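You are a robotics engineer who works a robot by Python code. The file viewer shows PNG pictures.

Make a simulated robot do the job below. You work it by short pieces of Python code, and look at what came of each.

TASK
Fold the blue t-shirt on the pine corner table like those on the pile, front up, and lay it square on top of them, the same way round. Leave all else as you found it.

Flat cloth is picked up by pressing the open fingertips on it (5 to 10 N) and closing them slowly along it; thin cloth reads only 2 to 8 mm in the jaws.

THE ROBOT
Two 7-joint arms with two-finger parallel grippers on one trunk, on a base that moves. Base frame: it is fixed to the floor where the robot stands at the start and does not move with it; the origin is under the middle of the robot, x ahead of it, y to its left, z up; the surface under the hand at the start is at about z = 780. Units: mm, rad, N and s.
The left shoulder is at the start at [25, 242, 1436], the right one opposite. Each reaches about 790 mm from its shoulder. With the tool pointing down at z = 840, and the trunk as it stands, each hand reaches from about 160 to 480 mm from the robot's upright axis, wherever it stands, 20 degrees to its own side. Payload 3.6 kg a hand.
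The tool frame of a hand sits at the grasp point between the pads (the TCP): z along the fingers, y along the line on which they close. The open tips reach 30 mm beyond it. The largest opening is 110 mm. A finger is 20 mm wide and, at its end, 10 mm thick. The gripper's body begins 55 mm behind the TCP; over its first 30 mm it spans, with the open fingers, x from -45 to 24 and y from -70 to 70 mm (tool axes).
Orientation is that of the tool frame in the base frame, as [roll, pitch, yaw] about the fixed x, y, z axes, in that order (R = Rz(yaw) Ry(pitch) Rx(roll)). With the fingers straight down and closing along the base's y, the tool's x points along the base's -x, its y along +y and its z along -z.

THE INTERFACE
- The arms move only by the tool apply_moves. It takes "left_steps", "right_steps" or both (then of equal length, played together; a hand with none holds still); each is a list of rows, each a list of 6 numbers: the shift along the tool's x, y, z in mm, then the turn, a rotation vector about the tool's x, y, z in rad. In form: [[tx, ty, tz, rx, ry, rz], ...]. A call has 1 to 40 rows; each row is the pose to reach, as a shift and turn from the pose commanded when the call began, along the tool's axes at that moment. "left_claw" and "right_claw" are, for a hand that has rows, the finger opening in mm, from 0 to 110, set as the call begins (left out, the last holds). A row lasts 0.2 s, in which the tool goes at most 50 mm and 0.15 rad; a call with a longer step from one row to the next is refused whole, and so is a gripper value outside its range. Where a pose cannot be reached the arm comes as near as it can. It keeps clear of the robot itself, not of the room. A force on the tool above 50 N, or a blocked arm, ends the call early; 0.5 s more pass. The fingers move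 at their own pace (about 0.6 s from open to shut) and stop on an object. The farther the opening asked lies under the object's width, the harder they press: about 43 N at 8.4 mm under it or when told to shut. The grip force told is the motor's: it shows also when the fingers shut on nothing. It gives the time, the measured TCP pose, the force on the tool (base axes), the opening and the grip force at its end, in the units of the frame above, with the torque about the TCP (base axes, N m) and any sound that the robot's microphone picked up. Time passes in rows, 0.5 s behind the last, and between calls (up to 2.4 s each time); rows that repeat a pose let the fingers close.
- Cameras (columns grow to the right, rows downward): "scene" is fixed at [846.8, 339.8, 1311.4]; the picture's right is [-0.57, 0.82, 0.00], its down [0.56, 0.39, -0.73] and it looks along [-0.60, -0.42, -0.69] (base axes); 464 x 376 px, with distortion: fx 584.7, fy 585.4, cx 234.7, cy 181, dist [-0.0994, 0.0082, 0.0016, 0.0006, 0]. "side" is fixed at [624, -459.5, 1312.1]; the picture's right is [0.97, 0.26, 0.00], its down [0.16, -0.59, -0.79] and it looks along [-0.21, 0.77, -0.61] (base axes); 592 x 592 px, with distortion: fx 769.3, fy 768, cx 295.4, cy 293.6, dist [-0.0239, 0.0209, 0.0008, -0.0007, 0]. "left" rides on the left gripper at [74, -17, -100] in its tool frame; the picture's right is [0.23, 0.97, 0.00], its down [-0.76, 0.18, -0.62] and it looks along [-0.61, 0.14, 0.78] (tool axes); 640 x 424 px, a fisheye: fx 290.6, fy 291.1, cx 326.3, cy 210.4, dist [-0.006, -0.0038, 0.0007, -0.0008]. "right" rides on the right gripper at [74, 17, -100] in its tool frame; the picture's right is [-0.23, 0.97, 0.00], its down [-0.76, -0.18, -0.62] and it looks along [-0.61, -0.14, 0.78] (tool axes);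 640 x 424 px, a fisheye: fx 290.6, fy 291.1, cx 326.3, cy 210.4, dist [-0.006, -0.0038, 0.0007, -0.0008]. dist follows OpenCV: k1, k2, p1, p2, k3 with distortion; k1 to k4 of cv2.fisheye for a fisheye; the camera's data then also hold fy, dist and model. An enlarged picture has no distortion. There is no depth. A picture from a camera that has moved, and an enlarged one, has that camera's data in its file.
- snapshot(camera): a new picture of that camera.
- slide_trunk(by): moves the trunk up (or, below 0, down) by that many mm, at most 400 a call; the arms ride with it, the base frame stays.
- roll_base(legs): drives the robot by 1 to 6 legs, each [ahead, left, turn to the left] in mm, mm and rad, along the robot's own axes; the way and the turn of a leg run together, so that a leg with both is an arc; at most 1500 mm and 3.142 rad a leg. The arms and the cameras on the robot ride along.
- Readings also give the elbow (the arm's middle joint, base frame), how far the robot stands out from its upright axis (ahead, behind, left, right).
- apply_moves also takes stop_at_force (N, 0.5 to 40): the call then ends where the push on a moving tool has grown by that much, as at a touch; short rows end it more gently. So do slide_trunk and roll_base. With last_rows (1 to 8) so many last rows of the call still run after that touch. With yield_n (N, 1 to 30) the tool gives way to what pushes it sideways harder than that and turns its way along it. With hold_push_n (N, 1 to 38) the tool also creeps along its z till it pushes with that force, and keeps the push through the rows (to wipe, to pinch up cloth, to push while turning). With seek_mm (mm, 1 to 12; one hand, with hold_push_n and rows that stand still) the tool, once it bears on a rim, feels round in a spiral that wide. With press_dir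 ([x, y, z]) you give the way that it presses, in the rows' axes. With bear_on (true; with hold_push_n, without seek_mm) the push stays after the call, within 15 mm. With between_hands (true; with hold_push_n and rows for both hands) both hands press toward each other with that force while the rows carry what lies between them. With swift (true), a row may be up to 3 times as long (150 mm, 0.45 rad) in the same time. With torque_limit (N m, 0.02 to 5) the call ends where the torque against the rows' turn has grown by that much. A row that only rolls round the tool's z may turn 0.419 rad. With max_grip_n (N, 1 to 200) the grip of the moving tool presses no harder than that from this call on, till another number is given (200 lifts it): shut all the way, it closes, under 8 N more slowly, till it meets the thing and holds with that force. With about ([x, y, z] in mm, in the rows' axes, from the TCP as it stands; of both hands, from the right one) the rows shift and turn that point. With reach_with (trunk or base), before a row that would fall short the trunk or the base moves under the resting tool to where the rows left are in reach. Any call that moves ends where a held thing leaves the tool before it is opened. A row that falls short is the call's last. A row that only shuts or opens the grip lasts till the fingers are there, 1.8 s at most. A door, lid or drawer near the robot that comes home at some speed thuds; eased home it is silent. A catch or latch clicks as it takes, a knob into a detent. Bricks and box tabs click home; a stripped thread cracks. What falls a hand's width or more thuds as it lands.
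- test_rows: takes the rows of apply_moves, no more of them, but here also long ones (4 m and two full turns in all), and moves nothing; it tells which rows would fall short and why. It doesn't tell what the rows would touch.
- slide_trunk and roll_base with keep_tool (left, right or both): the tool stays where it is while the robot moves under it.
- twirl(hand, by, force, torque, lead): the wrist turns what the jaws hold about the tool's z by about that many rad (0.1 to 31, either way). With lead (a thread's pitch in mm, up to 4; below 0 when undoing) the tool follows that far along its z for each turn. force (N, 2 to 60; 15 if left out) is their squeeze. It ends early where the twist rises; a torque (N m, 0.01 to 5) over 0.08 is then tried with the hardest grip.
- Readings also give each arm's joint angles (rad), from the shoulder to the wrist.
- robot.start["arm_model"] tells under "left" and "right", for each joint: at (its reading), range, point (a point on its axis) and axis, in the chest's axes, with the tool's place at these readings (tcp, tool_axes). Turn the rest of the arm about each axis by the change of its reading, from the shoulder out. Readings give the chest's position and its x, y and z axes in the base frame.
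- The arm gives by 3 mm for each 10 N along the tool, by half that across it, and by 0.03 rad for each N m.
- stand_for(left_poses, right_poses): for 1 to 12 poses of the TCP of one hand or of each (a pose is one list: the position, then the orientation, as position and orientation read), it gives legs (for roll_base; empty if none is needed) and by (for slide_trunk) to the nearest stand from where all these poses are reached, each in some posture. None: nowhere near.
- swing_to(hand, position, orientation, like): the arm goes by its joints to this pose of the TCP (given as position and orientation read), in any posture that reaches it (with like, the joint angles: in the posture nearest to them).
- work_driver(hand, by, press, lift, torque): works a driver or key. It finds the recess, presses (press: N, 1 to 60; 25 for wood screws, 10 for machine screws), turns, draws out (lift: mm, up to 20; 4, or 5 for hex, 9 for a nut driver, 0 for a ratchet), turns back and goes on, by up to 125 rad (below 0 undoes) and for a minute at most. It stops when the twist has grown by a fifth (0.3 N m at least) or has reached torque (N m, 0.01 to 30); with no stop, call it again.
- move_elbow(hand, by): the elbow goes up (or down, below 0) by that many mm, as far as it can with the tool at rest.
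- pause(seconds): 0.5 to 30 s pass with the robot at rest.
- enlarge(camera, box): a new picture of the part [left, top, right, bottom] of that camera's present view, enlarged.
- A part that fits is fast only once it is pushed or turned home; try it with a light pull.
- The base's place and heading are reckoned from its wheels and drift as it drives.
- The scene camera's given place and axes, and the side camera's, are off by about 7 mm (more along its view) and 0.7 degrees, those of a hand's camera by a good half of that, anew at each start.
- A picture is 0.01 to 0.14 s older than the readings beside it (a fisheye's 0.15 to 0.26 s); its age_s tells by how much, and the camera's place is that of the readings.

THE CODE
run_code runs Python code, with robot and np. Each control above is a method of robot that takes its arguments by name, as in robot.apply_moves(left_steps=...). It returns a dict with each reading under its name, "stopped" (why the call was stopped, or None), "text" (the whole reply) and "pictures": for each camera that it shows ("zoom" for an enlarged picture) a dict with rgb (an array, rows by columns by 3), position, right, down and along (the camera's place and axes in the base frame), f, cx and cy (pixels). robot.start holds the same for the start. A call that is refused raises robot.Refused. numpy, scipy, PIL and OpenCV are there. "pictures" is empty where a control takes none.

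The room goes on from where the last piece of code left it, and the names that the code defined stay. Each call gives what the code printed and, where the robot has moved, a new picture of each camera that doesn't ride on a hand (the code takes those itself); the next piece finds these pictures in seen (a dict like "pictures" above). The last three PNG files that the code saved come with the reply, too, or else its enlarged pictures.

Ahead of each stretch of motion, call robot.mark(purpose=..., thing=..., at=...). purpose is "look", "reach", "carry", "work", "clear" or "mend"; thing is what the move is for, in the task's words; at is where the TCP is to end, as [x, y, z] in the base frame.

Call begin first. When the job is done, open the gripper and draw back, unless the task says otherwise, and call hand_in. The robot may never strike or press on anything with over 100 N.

Request:
begin()

```text
The code runs in /workdir/runs/start0.
time_s: 0.0
left_position: [367.9, 178.0, 952.7]
left_orientation: [-3.136, 0.0, -3.141]
left_contact_force: [0.0, 0.0, 0.0]
left_ft_torque: [0.0, 0.0, 0.0]
left_gripper_width: 110.0
left_finger_force: 0.1
left_joint angles: [0.101, -0.059, -0.136, 1.63, 0.695, -2.136, 0.873]
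left_elbow: [81.0, 219.0, 1127.9]
right_position: [399.5, -108.5, 929.8]
right_orientation: [-3.138, 0.003, -3.135]
right_contact_force: [0.0, 0.0, 0.0]
right_ft_torque: [0.0, 0.0, 0.0]
right_gripper_width: 110.0
right_finger_force: 0.1
right_joint angles: [1.157, 0.312, -2.023, 1.34, -2.213, 1.105, -2.211]
right_elbow: [297.1, -313.1, 1298.0]
trunk travel left (down, up): [-549.0, 214.0]
robot x, y, heading: [-0.9, 0.6, -0.002]
stands out: [460.0, 280.0, 300.0, 390.0]
chest position: [5.8, -0.1, 1435.9]
chest axes: [[0.9999, 0.0, -0.0153], [0.0, 1.0, 0.0], [0.0153, 0.0, 0.9999]]
at 0 s; pictures: scene, side
```

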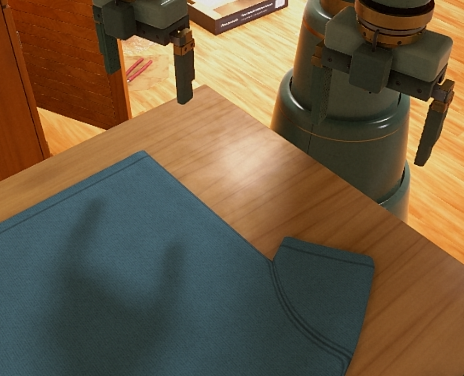

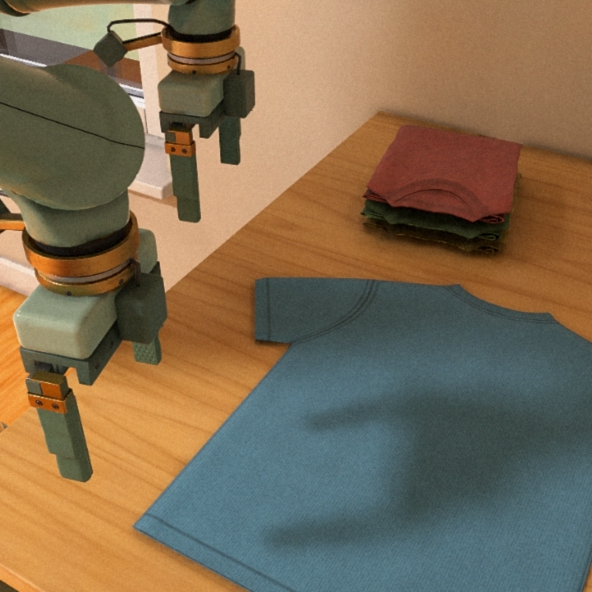

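```python
import json
print(robot.start.keys())
for k,v in robot.start.items():
    if k not in ('pictures','text'): print(k, v)
from PIL import Image
import os
print(os.getcwd())
for c in ['left','right']:
    r=robot.snapshot(camera=c)
    print(r.keys())
    p=r['pictures'][c]
    print({k:v for k,v in p.items() if k!='rgb'})
    Image.fromarray(p['rgb']).resize((1280,848),Image.LANCZOS).save(f'{c}0.png')
for c,p in robot.start['pictures'].items():
    print(c,{k:v for k,v in p.items() if k!='rgb'})
```

```text
dict_keys(['stopped', 'text', 'time_s', 'left_position', 'left_orientation', 'left_contact_force', 'left_ft_torque', 'left_gripper_width', 'left_finger_force', 'left_joint angles', 'left_elbow', 'right_position', 'right_orientation', 'right_contact_force', 'right_ft_torque', 'right_gripper_width', 'right_finger_force', 'right_joint angles', 'right_elbow', 'trunk travel left (down, up)', 'robot x, y, heading', 'stands out', 'chest position', 'chest axes', 'pictures', 'arm_model'])
stopped None
time_s 0.0
left_position [367.9, 178.0, 952.7]
left_orientation [-3.136, 0.0, -3.141]
left_contact_force [0.0, 0.0, 0.0]
left_ft_torque [0.0, 0.0, 0.0]
left_gripper_width 110.0
left_finger_force 0.1
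left_joint angles [0.101, -0.059, -0.136, 1.63, 0.695, -2.136, 0.873]
left_elbow [81.0, 219.0, 1127.9]
right_position [399.5, -108.5, 929.8]
right_orientation [-3.138, 0.003, -3.135]
right_contact_force [0.0, 0.0, 0.0]
right_ft_torque [0.0, 0.0, 0.0]
right_gripper_width 110.0
right_finger_force 0.1
right_joint angles [1.157, 0.312, -2.023, 1.34, -2.213, 1.105, -2.211]
right_elbow [297.1, -313.1, 1298.0]
trunk travel left (down, up) [-549.0, 214.0]
robot x, y, heading [-0.9, 0.6, -0.002]
stands out [460.0, 280.0, 300.0, 390.0]
chest position [5.8, -0.1, 1435.9]
chest axes [[0.9999, 0.0, -0.0153], [0.0, 1.0, 0.0], [0.0153, 0.0, 0.9999]]
arm_model {'left': {'at': [0.10175, -0.06004, -0.13648, 1.62944, 0.69551, -2.13576, 0.87266], 'range': [[-1.15192, 2.96706], [-0.40143, 2.56563], [-2.56563, 2.56563], [0.03491, 2.51327], [-2.86234, 2.86234], [-2.86234, 2.86234], [-3.00197, 3.00197]], 'point': [[19.5, 173.7, 0.3], [19.5, 241.7, 0.3], [29.0, 236.1, -92.7], [79.9, 219.0, -306.4], [174.6, 204.9, -319.7], [366.0, 179.0, -287.0], [366.8, 178.7, -342.0]], 'axis': [[0.0, -1.0, 0.0], [0.9948, 0.0, 0.1019], [-0.1017, 0.06, 0.993], [-0.1414, -0.9889, 0.0453], [-0.9771, 0.1321, -0.1671], [-0.6711, -0.5537, 0.493], [-0.0155, 0.0057, 0.9999]], 'slides': [False, False, False, False, False, False, False], 'tcp': [368.9, 178.0, -477.0], 'tool_axes': [[-0.9999, 0.0, -0.0155], [0.0001, 1.0, -0.0057], [0.0155, -0.0057, -0.9999]]}, 'right': {'at': [1.1575, 0.31329, -2.02249, 1.33989, -2.21308, 1.10532, -2.21133], 'range': [[-1.15192, 2.96706], [-0.40143, 2.56563], [-2.56563, 2.56563], [0.03491, 2.51327], [-2.86234, 2.86234], [-2.86234, 2.86234], [-3.00197, 3.00197]], 'point': [[19.5, -173.7, 0.3], [19.5, -241.7, 0.3], [101.0, -270.5, -35.5], [293.7, -312.9, -133.8], [343.3, -257.0, -195.1], [397.4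, -107.7, -309.6], [398.4, -107.9, -364.6]], 'axis': [[0.0, -1.0, 0.0], [-0.4013, 0.0, -0.9159], [0.8714, -0.3081, -0.3818], [0.4842, 0.4152, 0.7702], [0.2761, 0.7627, -0.5848], [-0.6887, 0.51, -0.5154], [0.0188, -0.0041, -0.9998]], 'slides': [False, False, False, False, False, False, False], 'tcp': [401.0, -108.4, -499.6], 'tool_axes': [[-0.9998, -0.0078, -0.0188], [-0.0077, 1.0, -0.0043], [0.0188, -0.0041, -0.9998]]}}
/workdir/runs/start0
dict_keys(['stopped', 'text', 'taken', 'pictures'])
{'position': array([ 293.9,  161.2, 1053.6]), 'right': array([-0.2266,  0.9739, -0.0054]), 'down': array([0.7618, 0.1807, 0.622 ]), 'along': array([ 0.6068,  0.1368, -0.783 ]), 'f': 290.6, 'cx': 326.3, 'cy': 210.4, 'fy': 291.1, 'dist': array([-0.006 , -0.0038,  0.0007, -0.0008]), 'model': 'fisheye', 'age_s': 0.252}
dict_keys(['stopped', 'text', 'taken', 'pictures'])
{'position': array([ 324.7,  -91.6, 1030. ]), 'right': array([ 0.2204,  0.9754, -0.0029]), 'down': array([ 0.7609, -0.17  ,  0.6262]), 'along': array([ 0.6103, -0.1403, -0.7797]), 'f': 290.6, 'cx': 326.3, 'cy': 210.4, 'fy': 291.1, 'dist': array([-0.006 , -0.0038,  0.0007, -0.0008]), 'model': 'fisheye', 'age_s': 0.259}
scene {'position': array([ 846.8,  339.8, 1311.4]), 'right': array([-0.5738,  0.819 ,  0.    ]), 'down': array([ 0.5611,  0.3931, -0.7284]), 'along': array([-0.5966, -0.418 , -0.6851]), 'f': 584.7, 'cx': 234.7, 'cy': 181.0, 'fy': 585.4, 'dist': array([-0.0994,  0.0082,  0.0016,  0.0006,  0.    ]), 'model': 'radial', 'age_s': 0.044}
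right {'position': array([ 324.7,  -91.6, 1030. ]), 'right': array([ 0.2204,  0.9754, -0.0029]), 'down': array([ 0.7609, -0.17  ,  0.6262]), 'along': array([ 0.6103, -0.1403, -0.7797]), 'f': 290.6, 'cx': 326.3, 'cy': 210.4, 'fy': 291.1, 'dist': array([-0.006 , -0.0038,  0.0007, -0.0008]), 'model': 'fisheye', 'age_s': 0.259}
left {'position': array([ 293.9,  161.2, 1053.6]), 'right': array([-0.2266,  0.9739, -0.0054]), 'down': array([0.7618, 0.1807, 0.622 ]), 'along': array([ 0.6068,  0.1368, -0.783 ]), 'f': 290.6, 'cx': 326.3, 'cy': 210.4, 'fy': 291.1, 'dist': array([-0.006 , -0.0038,  0.0007, -0.0008]), 'model': 'fisheye', 'age_s': 0.252}
side {'position': array([ 624. , -459.5, 1312.1]), 'right': array([0.9655, 0.2603, 0.    ]), 'down': array([ 0.1581, -0.5866, -0.7943]), 'along': array([-0.2067,  0.767 , -0.6075]), 'f': 769.3, 'cx': 295.4, 'cy': 293.6, 'fy': 768.0, 'dist': array([-0.0239,  0.0209,  0.0008, -0.0007,  0.    ]), 'model': 'radial', 'age_s': 0.034}
at 0 s; pictures: left0.png, right0.png
```

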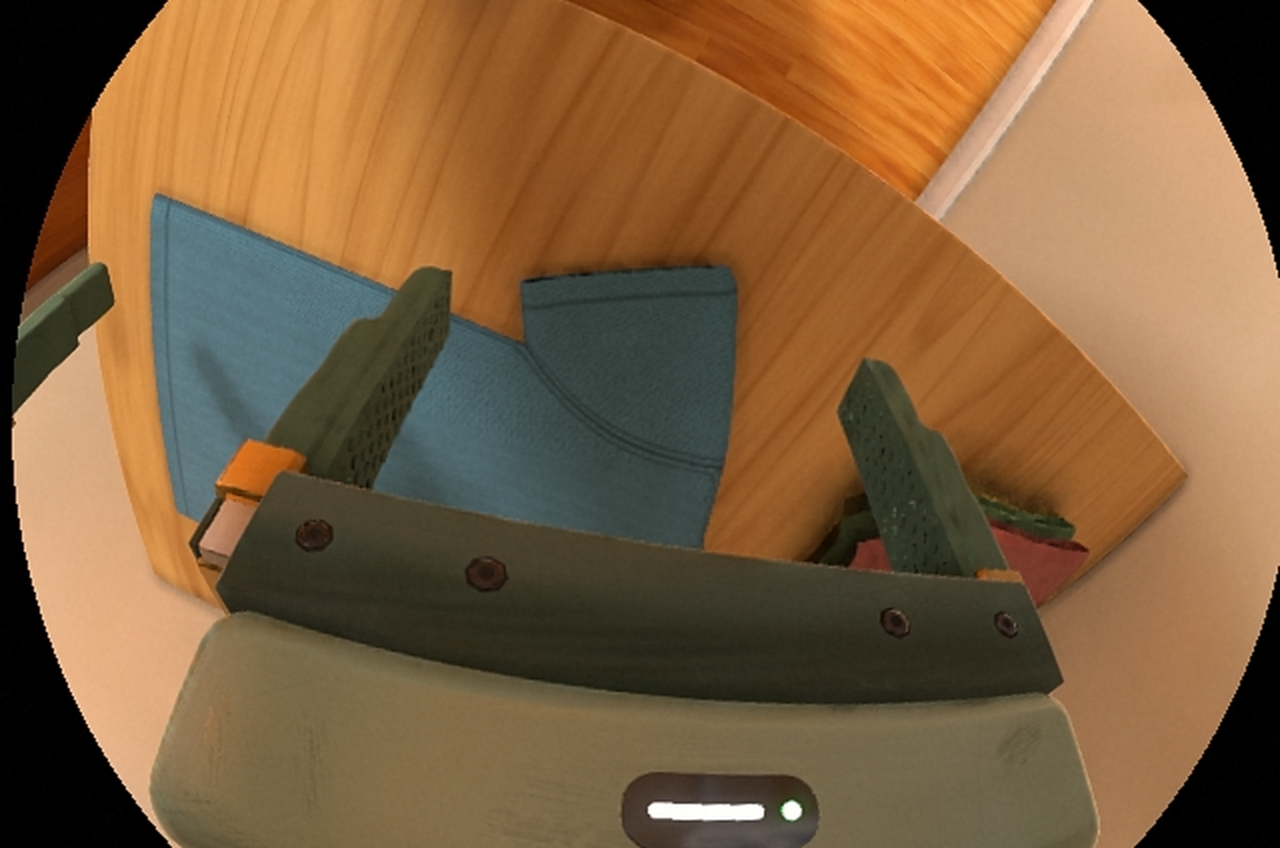

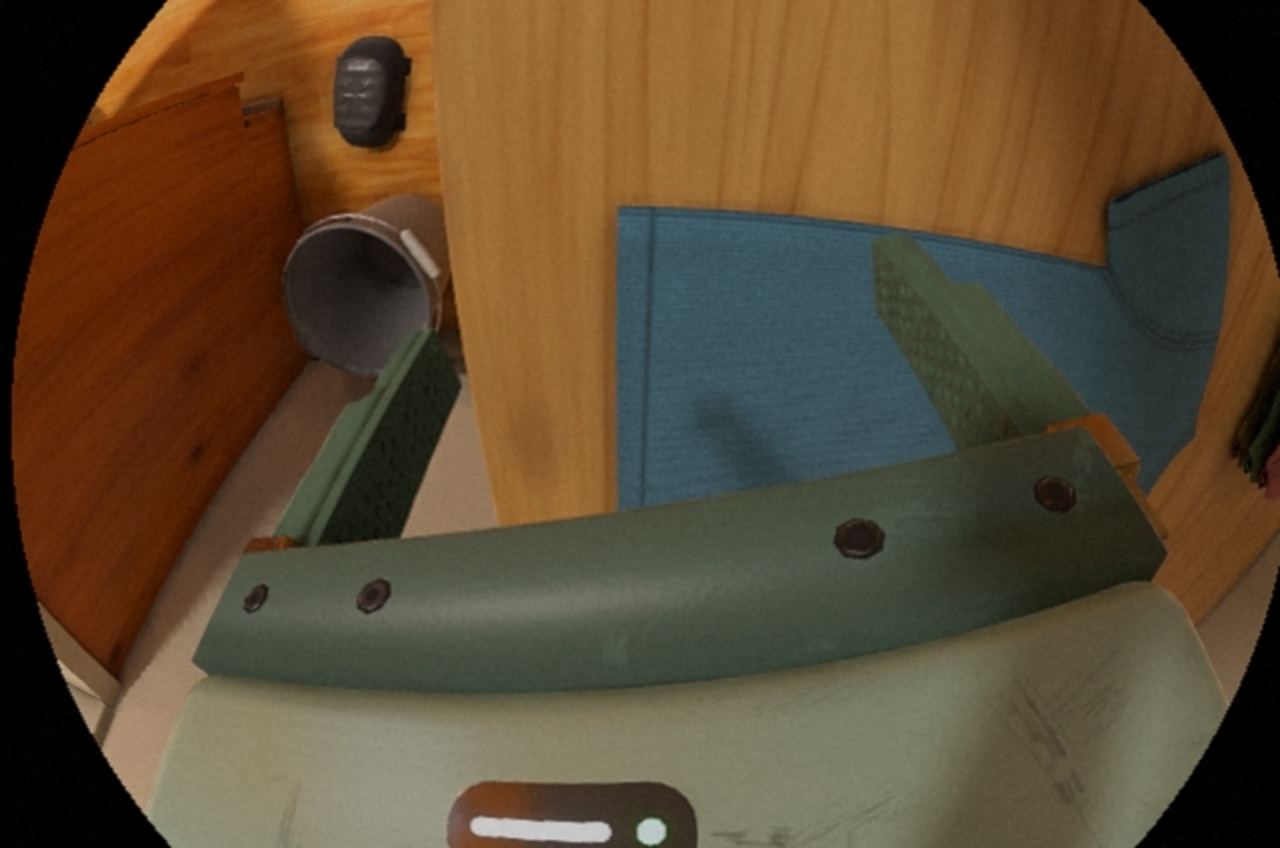

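```python
def save(p,name,scale=1):
    im=Image.fromarray(p['rgb'])
    if scale!=1: im=im.resize((int(im.width*scale),int(im.height*scale)),Image.LANCZOS)
    im.save(name)
z1=robot.enlarge(camera='side',box=[345,105,545,275])['pictures']['zoom']
print(z1['rgb'].shape,{k:v for k,v in z1.items() if k!='rgb'})
save(z1,'z1.png')
z2=robot.enlarge(camera='side',box=[420,250,592,380])['pictures']['zoom']
save(z2,'z2.png')
z3=robot.enlarge(camera='side',box=[355,170,525,270])['pictures']['zoom']
save(z3,'z3.png')
```

```text
(592, 592, 3) {'position': array([ 624. , -459.5, 1312.1]), 'right': array([0.9655, 0.2603, 0.    ]), 'down': array([ 0.1581, -0.5866, -0.7943]), 'along': array([-0.2067,  0.767 , -0.6075]), 'f': 2264.0, 'cx': -146.2, 'cy': 602.7, 'age_s': 0.034}
at 0 s; pictures: z1.png, z2.png, z3.png
```

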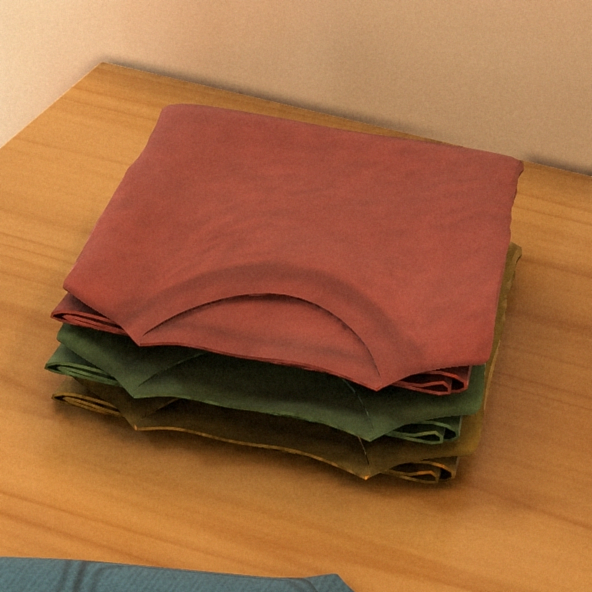

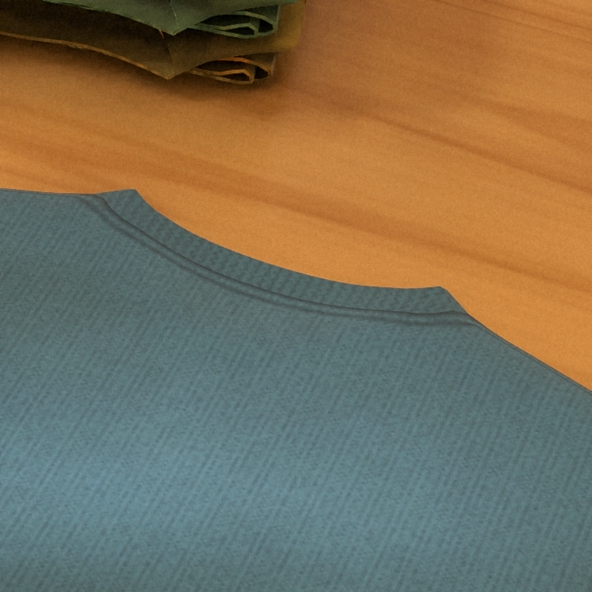

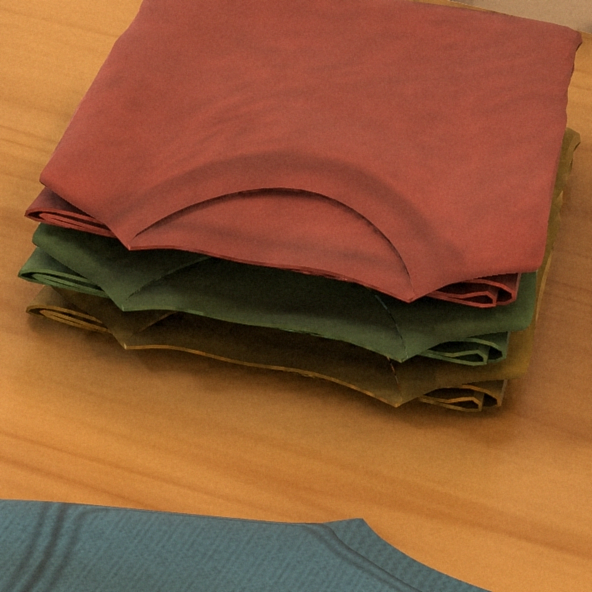

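```python
import cv2
from scipy.spatial.transform import Rotation as Rot
def project(p,P):
    P=np.asarray(P,float)
    d=P-p['position']
    x=d@p['right'];y=d@p['down'];z=d@p['along']
    f=p['f'];fy=p.get('fy',f)
    m=p.get('model',None)
    if m=='fisheye':
        r=np.hypot(x,y);th=np.arctan2(r,z);k=p['dist']
        td=th*(1+k[0]*th**2+k[1]*th**4+k[2]*th**6+k[3]*th**8)
        s=td/np.maximum(r,1e-9)
        u=f*x*s+p['cx'];v=fy*y*s+p['cy']
        bad=th>1.3
    else:
        a=x/z;b=y/z
        bad=z<=1
        if m=='radial':
            k1,k2,p1,p2,k3=p['dist'];r2=a*a+b*b
            bad=bad|(r2>1.2)
            g=1+k1*r2+k2*r2**2+k3*r2**3
            a,b=a*g+2*p1*a*b+p2*(r2+2*a*a),b*g+p1*(r2+2*b*b)+2*p2*a*b
        u=f*a+p['cx'];v=fy*b+p['cy']
    u=np.where(bad,-1e4,u);v=np.where(bad,-1e4,v)
    return np.stack([u,v],-1)
def ray(p,uv):
    u,v=uv;f=p['f'];fy=p.get('fy',f);m=p.get('model',None)
    K=np.array([[f,0,p['cx']],[0,fy,p['cy']],[0,0,1.]])
    pt=np.array([[[u,v]]],float)
    if m=='fisheye':
        a=(u-p['cx'])/f;b=(v-p['cy'])/fy;td=np.hypot(a,b);th=td;k=p['dist']
        for _ in range(20): th=td/(1+k[0]*th**2+k[1]*th**4+k[2]*th**6+k[3]*th**8)
        d=np.sin(th)*(a*p['right']+b*p['down'])/max(td,1e-9)+np.cos(th)*p['along']
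    else:
        if m=='radial': a,b=cv2.undistortPoints(pt,K,np.array(p['dist'],float))[0,0]
        else: a=(u-p['cx'])/f;b=(v-p['cy'])/fy
        d=a*p['right']+b*p['down']+p['along']
    return d/np.linalg.norm(d)
def onz(p,uv,z=780):
    d=ray(p,uv);t=(z-p['position'][2])/d[2]
    return p['position']+t*d
def tri(pairs):
    A=np.zeros((3,3));b=np.zeros(3)
    for p,uv in pairs:
        d=ray(p,uv);M=np.eye(3)-np.outer(d,d);A+=M;b+=M@p['position']
    X=np.linalg.solve(A,b)
    return X,[float(np.linalg.norm(np.cross(X-p['position'],ray(p,uv)))) for p,uv in pairs]
def ortho(p,z=780,xr=(100,1100),yr=(-400,900),s=1.0,grid=100):
    # picture: up = +x, left = +y
    xs=np.arange(xr[1],xr[0],-1/s);ys=np.arange(yr[1],yr[0],-1/s)
    X,Y=np.meshgrid(xs,ys,indexing='ij')
    uv=project(p,np.stack([X,Y,np.full_like(X,z)],-1)).astype(np.float32)
    im=cv2.remap(p['rgb'],uv[...,0],uv[...,1],cv2.INTER_CUBIC).copy()
    if grid:
        ov=im.copy()
        for x in range(int(np.ceil(xr[0]/grid))*grid,xr[1],grid):
            r=int((xr[1]-x)*s);cv2.line(ov,(0,r),(im.shape[1],r),(255,255,255),1)
        for y in range(int(np.ceil(yr[0]/grid))*grid,yr[1],grid):
            c=int((yr[1]-y)*s);cv2.line(ov,(c,0),(c,im.shape[0]),(255,255,255),1)
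        im=cv2.addWeighted(im,0.75,ov,0.25,0)
        for x in range(int(np.ceil(xr[0]/grid))*grid,xr[1],grid):
            r=int((xr[1]-x)*s);cv2.putText(im,str(x),(2,r-2),0,0.45,(255,255,0),1)
        for y in range(int(np.ceil(yr[0]/grid))*grid,yr[1],grid):
            c=int((yr[1]-y)*s);cv2.putText(im,str(y),(c+2,12),0,0.45,(255,255,0),1)
    return im
P0=robot.start['pictures']
Image.fromarray(ortho(P0['side'])).save('o1.png')
Image.fromarray(ortho(P0['scene'])).save('o2.png')
a=ortho(P0['left'],s=0.7);b=ortho(P0['right'],s=0.7)
Image.fromarray(np.vstack([a,b])).save('o3.png')
```

```text
at 0 s; pictures: o1.png, o2.png, o3.png
```

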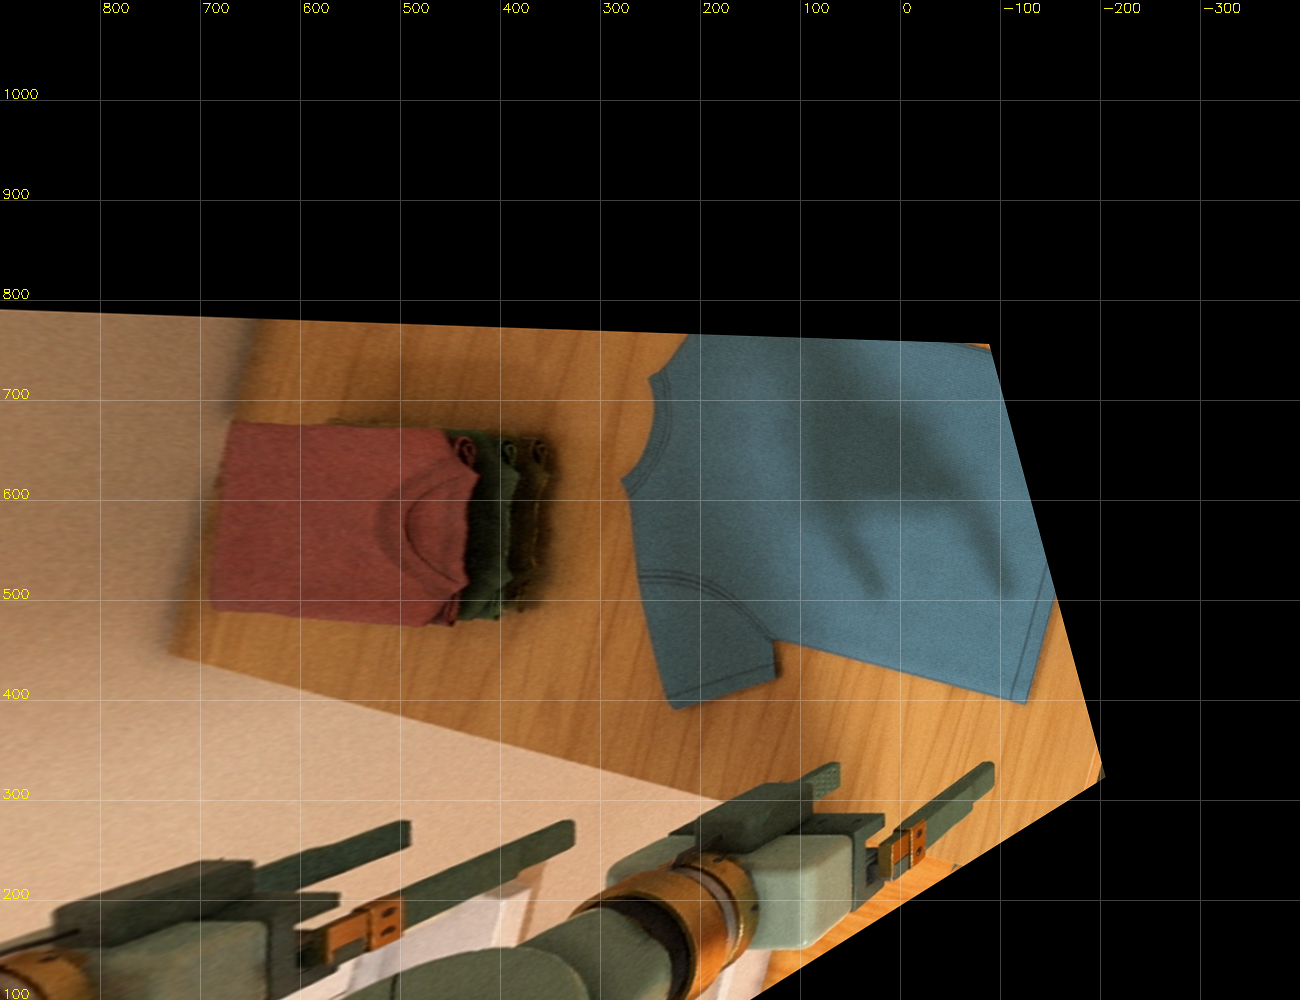

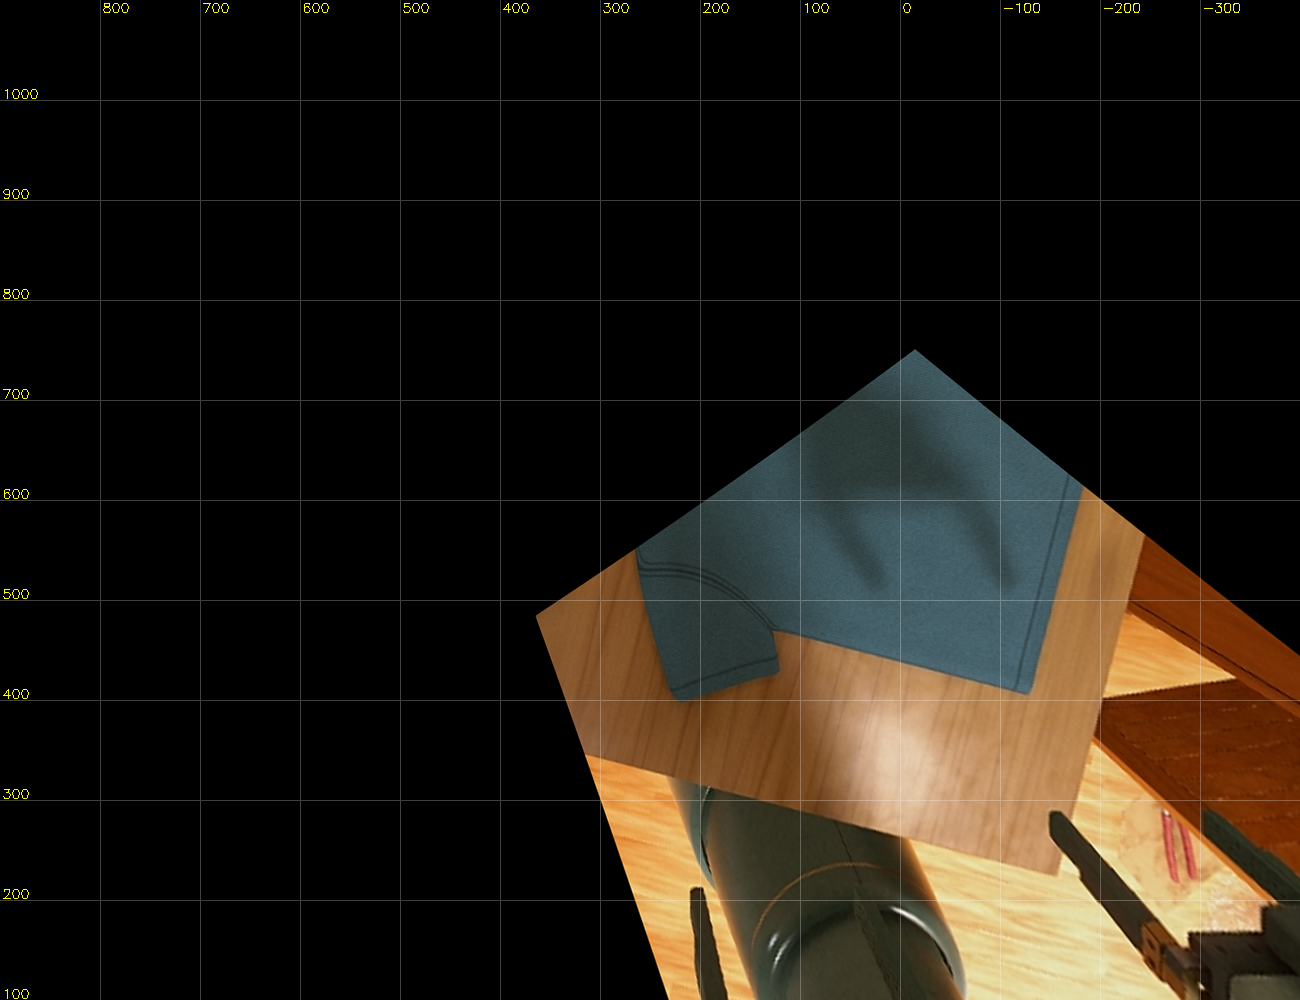

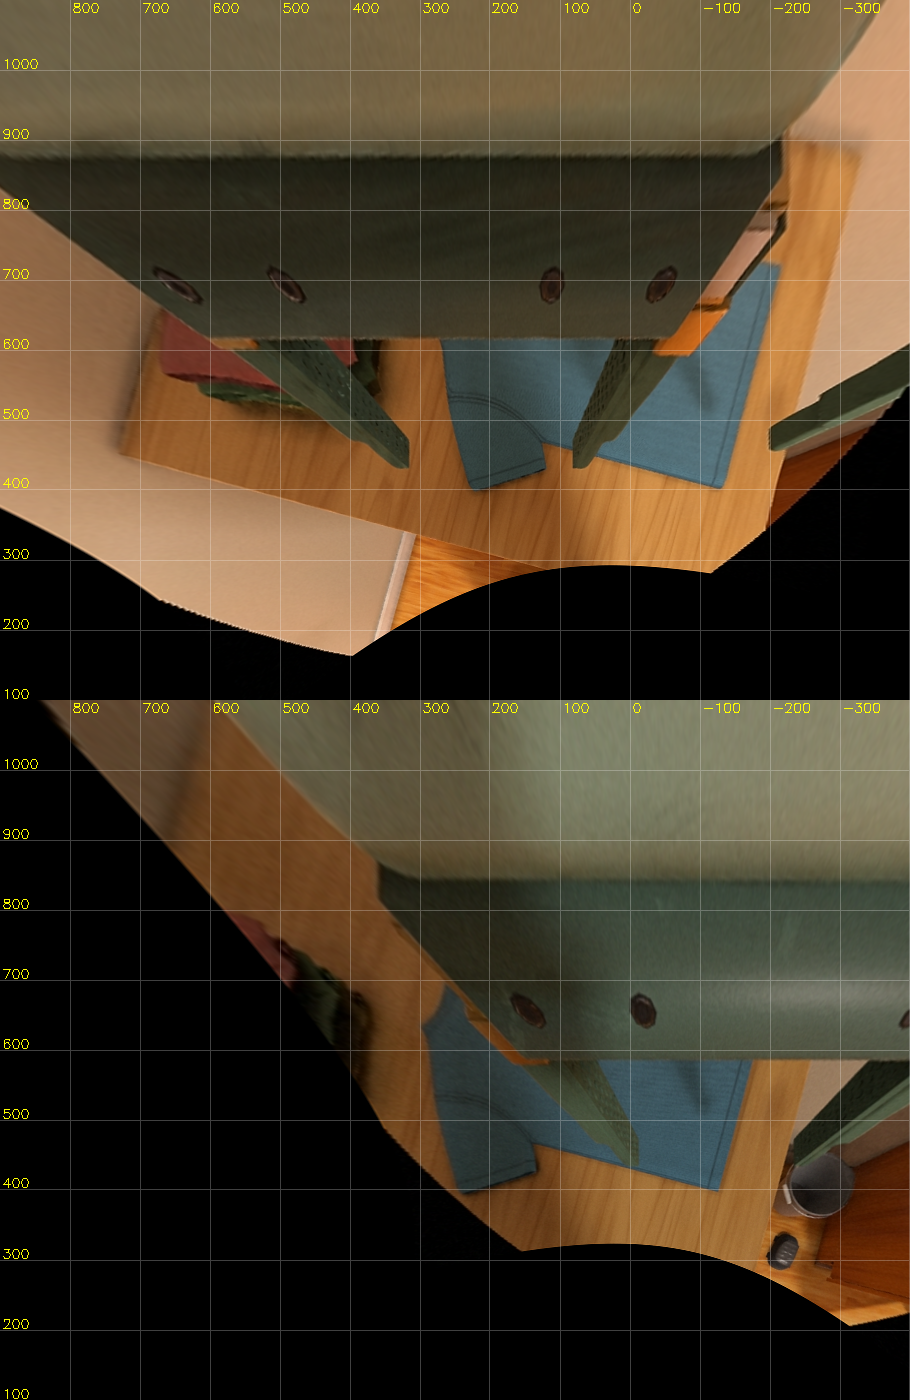

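```python
TH=np.radians(-14.3)
U=np.array([np.cos(TH),np.sin(TH),0]);V=np.array([-np.sin(TH),np.cos(TH),0]);Z=np.array([0,0,1.])
def T(u,v,z): return u*U+v*V+z*Z
def toT(P): P=np.asarray(P,float);return np.array([P@U,P@V,P[2]])
def orthoT(p,z=780,ur=(200,1000),vr=(-150,850),s=1.2,grid=50):
    us=np.arange(ur[1],ur[0],-1/s);vs=np.arange(vr[1],vr[0],-1/s)
    A,B=np.meshgrid(us,vs,indexing='ij')
    PP=A[...,None]*U+B[...,None]*V+z*Z
    uv=project(p,PP).astype(np.float32)
    im=cv2.remap(p['rgb'],uv[...,0],uv[...,1],cv2.INTER_CUBIC).copy()
    if grid:
        ov=im.copy()
        gu=range(int(np.ceil(ur[0]/grid))*grid,ur[1],grid);gv=range(int(np.ceil(vr[0]/grid))*grid,vr[1],grid)
        for x in gu:
            r=int(round((ur[1]-x)*s));cv2.line(ov,(0,r),(im.shape[1],r),(255,255,255),1)
        for y in gv:
            c=int(round((vr[1]-y)*s));cv2.line(ov,(c,0),(c,im.shape[0]),(255,255,255),1)
        im=cv2.addWeighted(im,0.8,ov,0.2,0)
        for x in gu:
            r=int((ur[1]-x)*s);cv2.putText(im,str(x),(2,r-2),0,0.45,(255,255,0),1)
        for y in gv:
            c=int((vr[1]-y)*s);cv2.putText(im,str(y),(c+2,12),0,0.45,(255,255,0),1)
    return im
S=P0['side'];C=P0['scene'];L=P0['left'];R=P0['right']
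for n,p,uv in [('hem near',S,(134,526)),('armpit',S,(291,343)),('cuff lo',S,(255,341)),('cuff hi',S,(256,279)),('neck near',S,(459,284)),('neck far',S,(548,312)),('table FL',S,(380,112)),
               ('hem near',C,(144,150)),('armpit',C,(273,261)),('cuff lo',C,(285,237)),('cuff hi',C,(373,258)),('table FR',C,(204,85)),
               ('hem near',L,(77.5,96.5)),('armpit',L,(262,171)),('cuff lo',L,(260.5,141)),('cuff hi',L,(366,133)),('table FL',L,(594,236)),('table BR',L,(78,289)),('hem far',L,(89,256)),
               ('hem near',R,(309,103)),('armpit',R,(554,134)),('cuff lo',R,(554,100)),('cuff hi',R,(612,77))]:
    print(n,np.round(toT(onz(p,uv,782)),1))
print(tri([(S,(134,526)),(C,(144,150)),(L,(77.5,96.5)),(R,(309,103))]))
print(tri([(S,(291,343)),(C,(273,261)),(L,(262,171)),(R,(554,134))]))
def Rdown(yaw=0,tilt_u=0,tilt_v=0):
    # fingers down; yaw=0: closes along v, camera on robot side. tilt_u>0: fingers point toward +u ; tilt_v>0: toward +v
    R0=np.stack([-U,V,-Z],1)
    return Rot.from_rotvec(U*tilt_v).as_matrix()@Rot.from_rotvec(-V*tilt_u).as_matrix()@Rot.from_rotvec(Z*yaw).as_matrix()@R0
def pose(P,Rm): return [float(x) for x in P]+[float(x) for x in Rot.from_matrix(Rm).as_euler('xyz')]
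for yl,yr in [(0,0),(-np.pi/2,np.pi/2),(np.pi/2,-np.pi/2)]:
  for uu in (750,830):
    r=robot.stand_for(left_poses=[pose(T(uu,300,810),Rdown(yl)),pose(T(520,300,810),Rdown(yl))],right_poses=[pose(T(740,-5,810),Rdown(yr)),pose(T(600,-5,810),Rdown(yr))])
    print(yl,uu,r)
```

```text
hem near [416.7 -23.3 782. ]
armpit [415.9 236.3 782. ]
cuff lo [381.4 220.6 782. ]
cuff hi [324.4 314.8 782. ]
neck near [533.7 421.6 782. ]
neck far [637.2 420.5 782. ]
table FL [257.5 811.1 782. ]
hem near [424.9 -19.7 782. ]
armpit [424.  242.6 782. ]
cuff lo [387.8 225.3 782. ]
cuff hi [332.7 315.9 782. ]
table FR [260.4 -91.3 782. ]
hem near [420.8 -23.4 782. ]
armpit [420.9 238.5 782. ]
cuff lo [387.4 224.1 782. ]
cuff hi [330.1 316.4 782. ]
table FL [254.6 810.3 782. ]
table BR [937.9 -99.6 782. ]
hem far [748.3 -26.1 782. ]
hem near [416.3 -22.3 782. ]
armpit [418.1 250.6 782. ]
cuff lo [379.4 233.4 782. ]
cuff hi [324.3 328.6 782. ]
(array([ 400.64534971, -125.99924918,  780.59039948]), [3.0513535734463906, 4.071239043962226, 2.015459847537656, 2.5797720770707335])
(array([465.08030659, 129.67134179, 783.10309188]), [5.043329341733012, 5.268529090556182, 2.46337698070759, 6.566377868182998])
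0 750 {'stopped': None, 'text': 'legs: [[225.0, 150.0, 0.0], [0.0, 0.0, -0.262]]\nby: -300.0', 'legs': [[225.0, 150.0, 0.0], [0.0, 0.0, -0.262]], 'by': -300.0, 'pictures': {}}
0 830 {'stopped': None, 'text': 'legs: [[225.0, 225.0, 0.0], [0.0, 0.0, -0.524]]\nby: -300.0', 'legs': [[225.0, 225.0, 0.0], [0.0, 0.0, -0.524]], 'by': -300.0, 'pictures': {}}
-1.5707963267948966 750 {'stopped': None, 'text': 'legs: [[225.0, 150.0, 0.0], [0.0, 0.0, -0.262]]\nby: -300.0', 'legs': [[225.0, 150.0, 0.0], [0.0, 0.0, -0.262]], 'by': -300.0, 'pictures': {}}
-1.5707963267948966 830 {'stopped': None, 'text': 'legs: [[225.0, 225.0, 0.0], [0.0, 0.0, -0.524]]\nby: -300.0', 'legs': [[225.0, 225.0, 0.0], [0.0, 0.0, -0.524]], 'by': -300.0, 'pictures': {}}
1.5707963267948966 750 {'stopped': None, 'text': 'legs: [[225.0, 150.0, 0.0], [0.0, 0.0, -0.262]]\nby: -300.0', 'legs': [[225.0, 150.0, 0.0], [0.0, 0.0, -0.262]], 'by': -300.0, 'pictures': {}}
1.5707963267948966 830 {'stopped': None, 'text': 'legs: [[225.0, 225.0, 0.0], [0.0, 0.0, -0.524]]\nby: -300.0', 'legs': [[225.0, 225.0, 0.0], [0.0, 0.0, -0.524]], 'by': -300.0, 'pictures': {}}
at 0 s; pictures: scene, side
```

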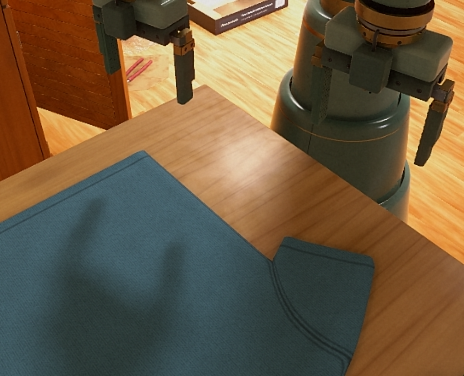

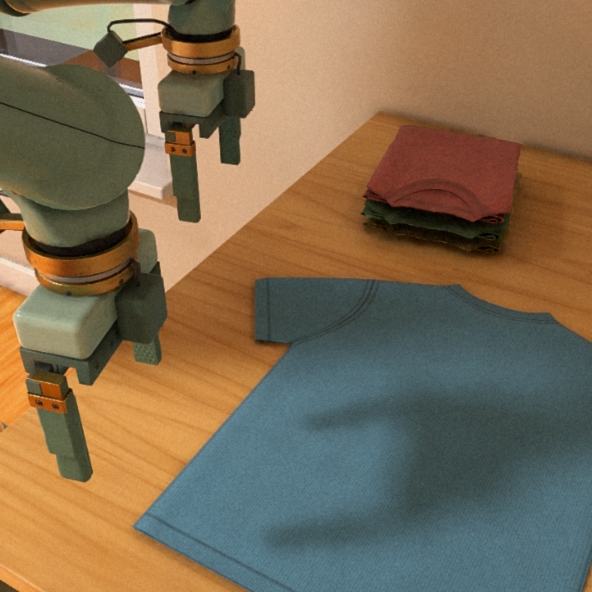

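```python
z=robot.enlarge(camera='scene',box=[230,0,464,234])['pictures']['zoom']
im=z['rgb'].copy()
print(im.shape)
for zz in range(200,1101,100):
    uv=project(z,np.array([0,0,zz]));cv2.circle(im,(int(uv[0]),int(uv[1])),2,(255,255,0),-1);cv2.putText(im,str(zz),(int(uv[0])+4,int(uv[1])),0,0.4,(255,255,0),1)
a=np.linspace(0,2*np.pi,90)
for zz,rr in [(780,130),(600,150),(400,180)]:
    pts=project(z,np.stack([rr*np.cos(a),rr*np.sin(a),np.full_like(a,zz)],1))
    for q in pts: cv2.circle(im,(int(q[0]),int(q[1])),1,(255,0,255),-1)
Image.fromarray(im).resize((im.shape[1]*2,im.shape[0]*2),Image.LANCZOS).save('a.png')
ims=[orthoT(z1,z=zz,ur=(380,680),vr=(420,800),s=1.6) for zz in (785,805,825,845)]
Image.fromarray(np.vstack([np.hstack(ims[:2]),np.hstack(ims[2:])])).save('b.png')
z4=robot.enlarge(camera='side',box=[460,200,520,260])['pictures']['zoom']
z5=robot.enlarge(camera='side',box=[355,180,415,240])['pictures']['zoom']
Image.fromarray(np.hstack([z5['rgb'],z4['rgb']])).save('c.png')
```

```text
(380, 464, 3)
at 0 s; pictures: a.png, b.png, c.png
```

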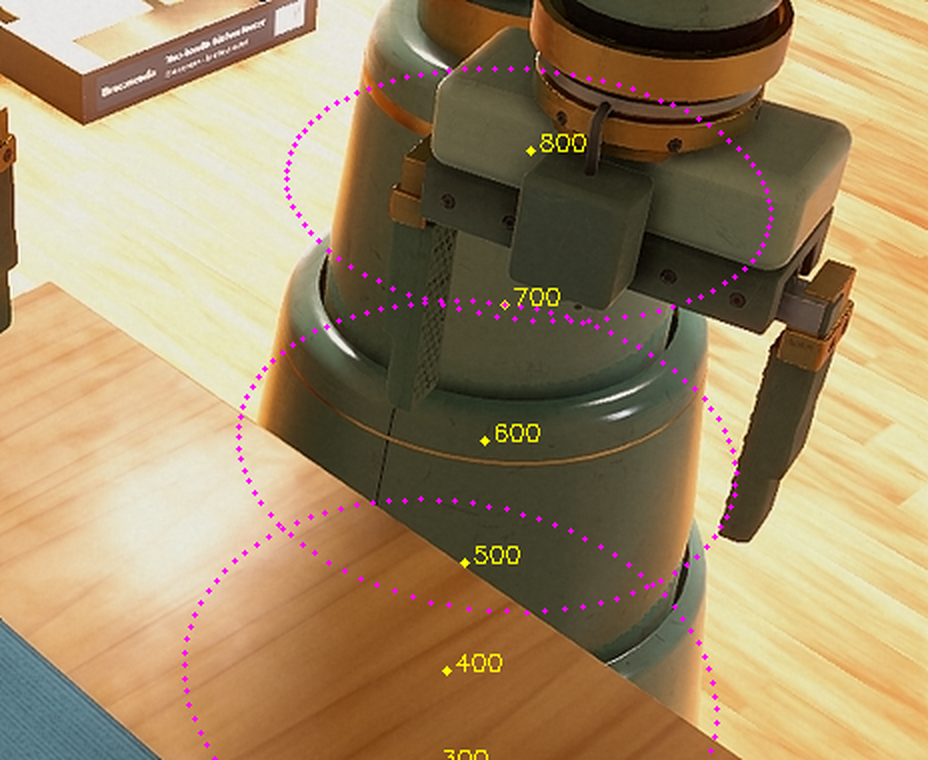

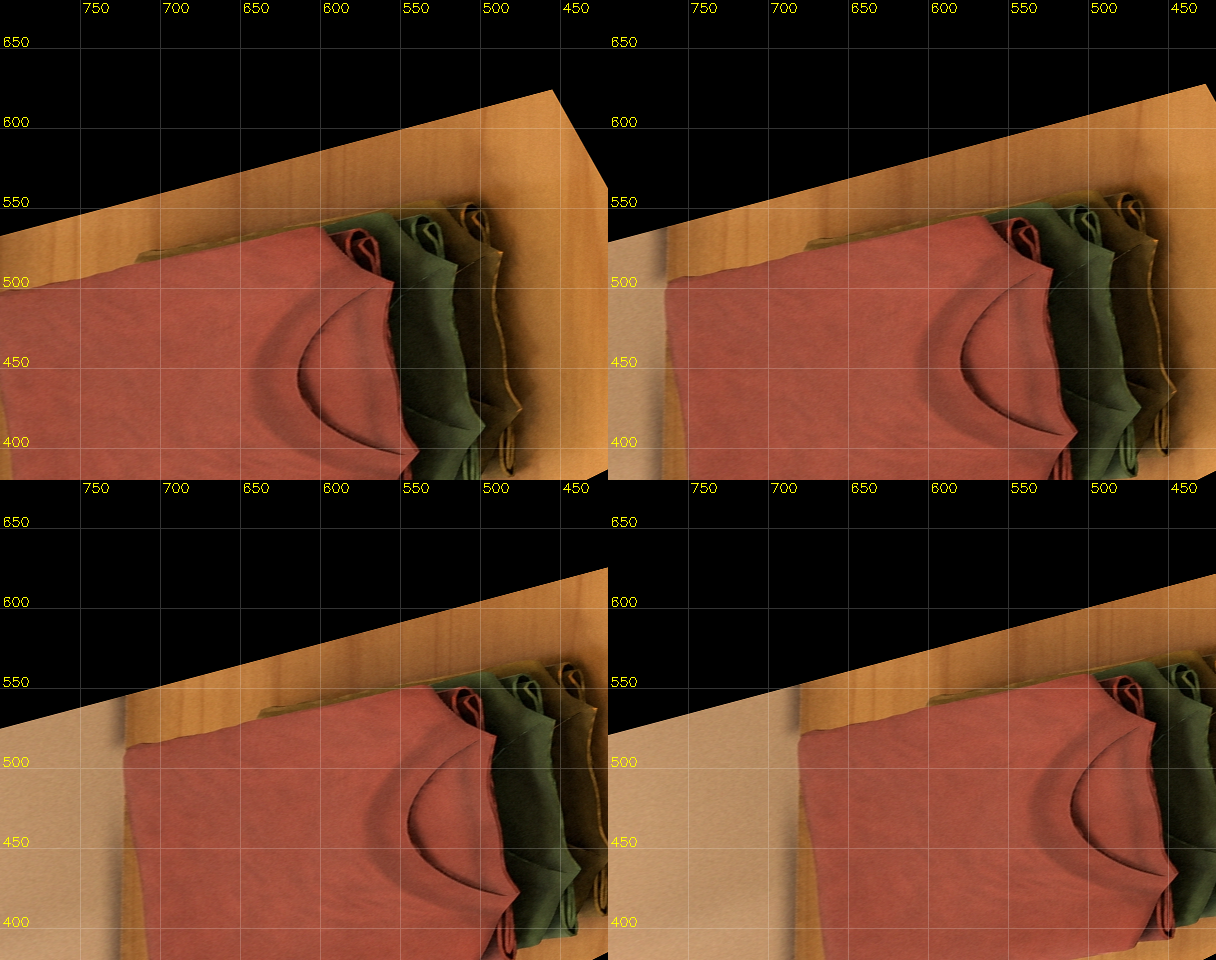

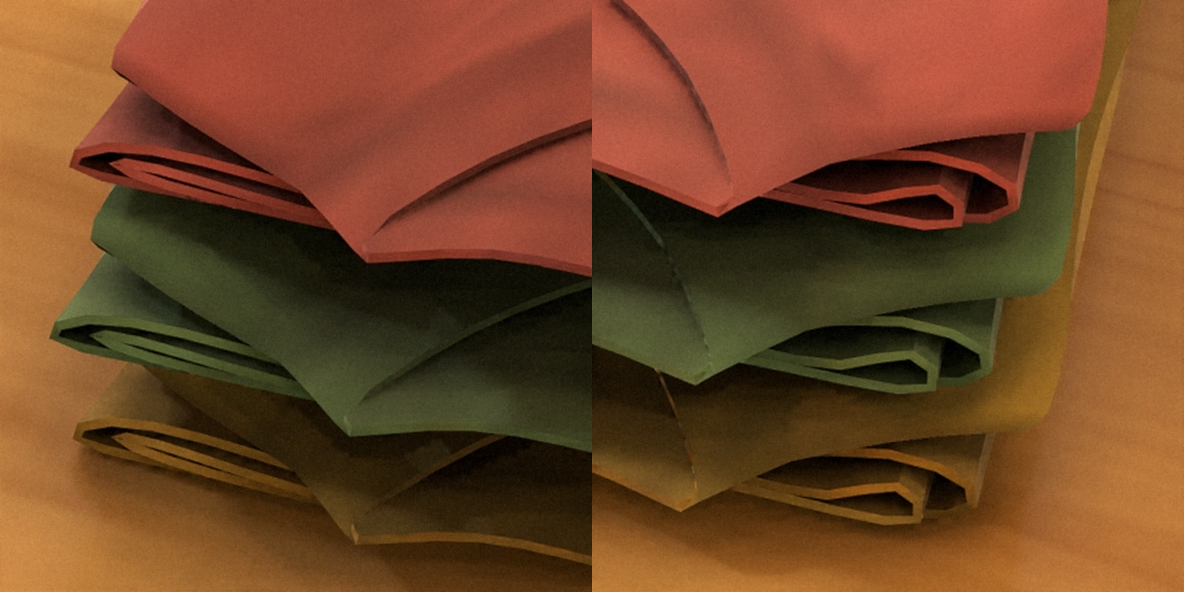

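```python
zl=robot.enlarge(camera='left',box=[390,220,570,320])['pictures']['zoom']
save(zl,'a.png',2)
zr=robot.enlarge(camera='right',box=[570,140,640,270])['pictures']['zoom']
save(zr,'b.png',1.5)
print(zl['rgb'].shape,{k:v for k,v in zl.items() if k!='rgb'})
X,e=tri([(z1,(165,105)),(L,(544,274))]);print(toT(X),e)
X,e=tri([(z1,(64,288)),(L,(429,271))]);print(toT(X),e)
X,e=tri([(z1,(103,62)),(L,(594,236))]);print(toT(X),e)
```

```text
(640, 640, 3) {'position': array([ 293.9,  161.2, 1053.6]), 'right': array([-0.2266,  0.9739, -0.0054]), 'down': array([0.7618, 0.1807, 0.622 ]), 'along': array([ 0.6068,  0.1368, -0.783 ]), 'f': 645.6, 'cx': -144.2, 'cy': 133.0, 'age_s': 0.252}
[352.72798715 662.36042052 839.36017109] [1.3982732345003073, 1.3982732345004727]
[403.37058333 435.53079537 864.23771943] [2.3099468403231165, 2.309946840323258]
[254.65957329 816.44460541 780.47182516] [1.201214146452094, 1.2012141464522608]
at 0 s; pictures: a.png, b.png
```

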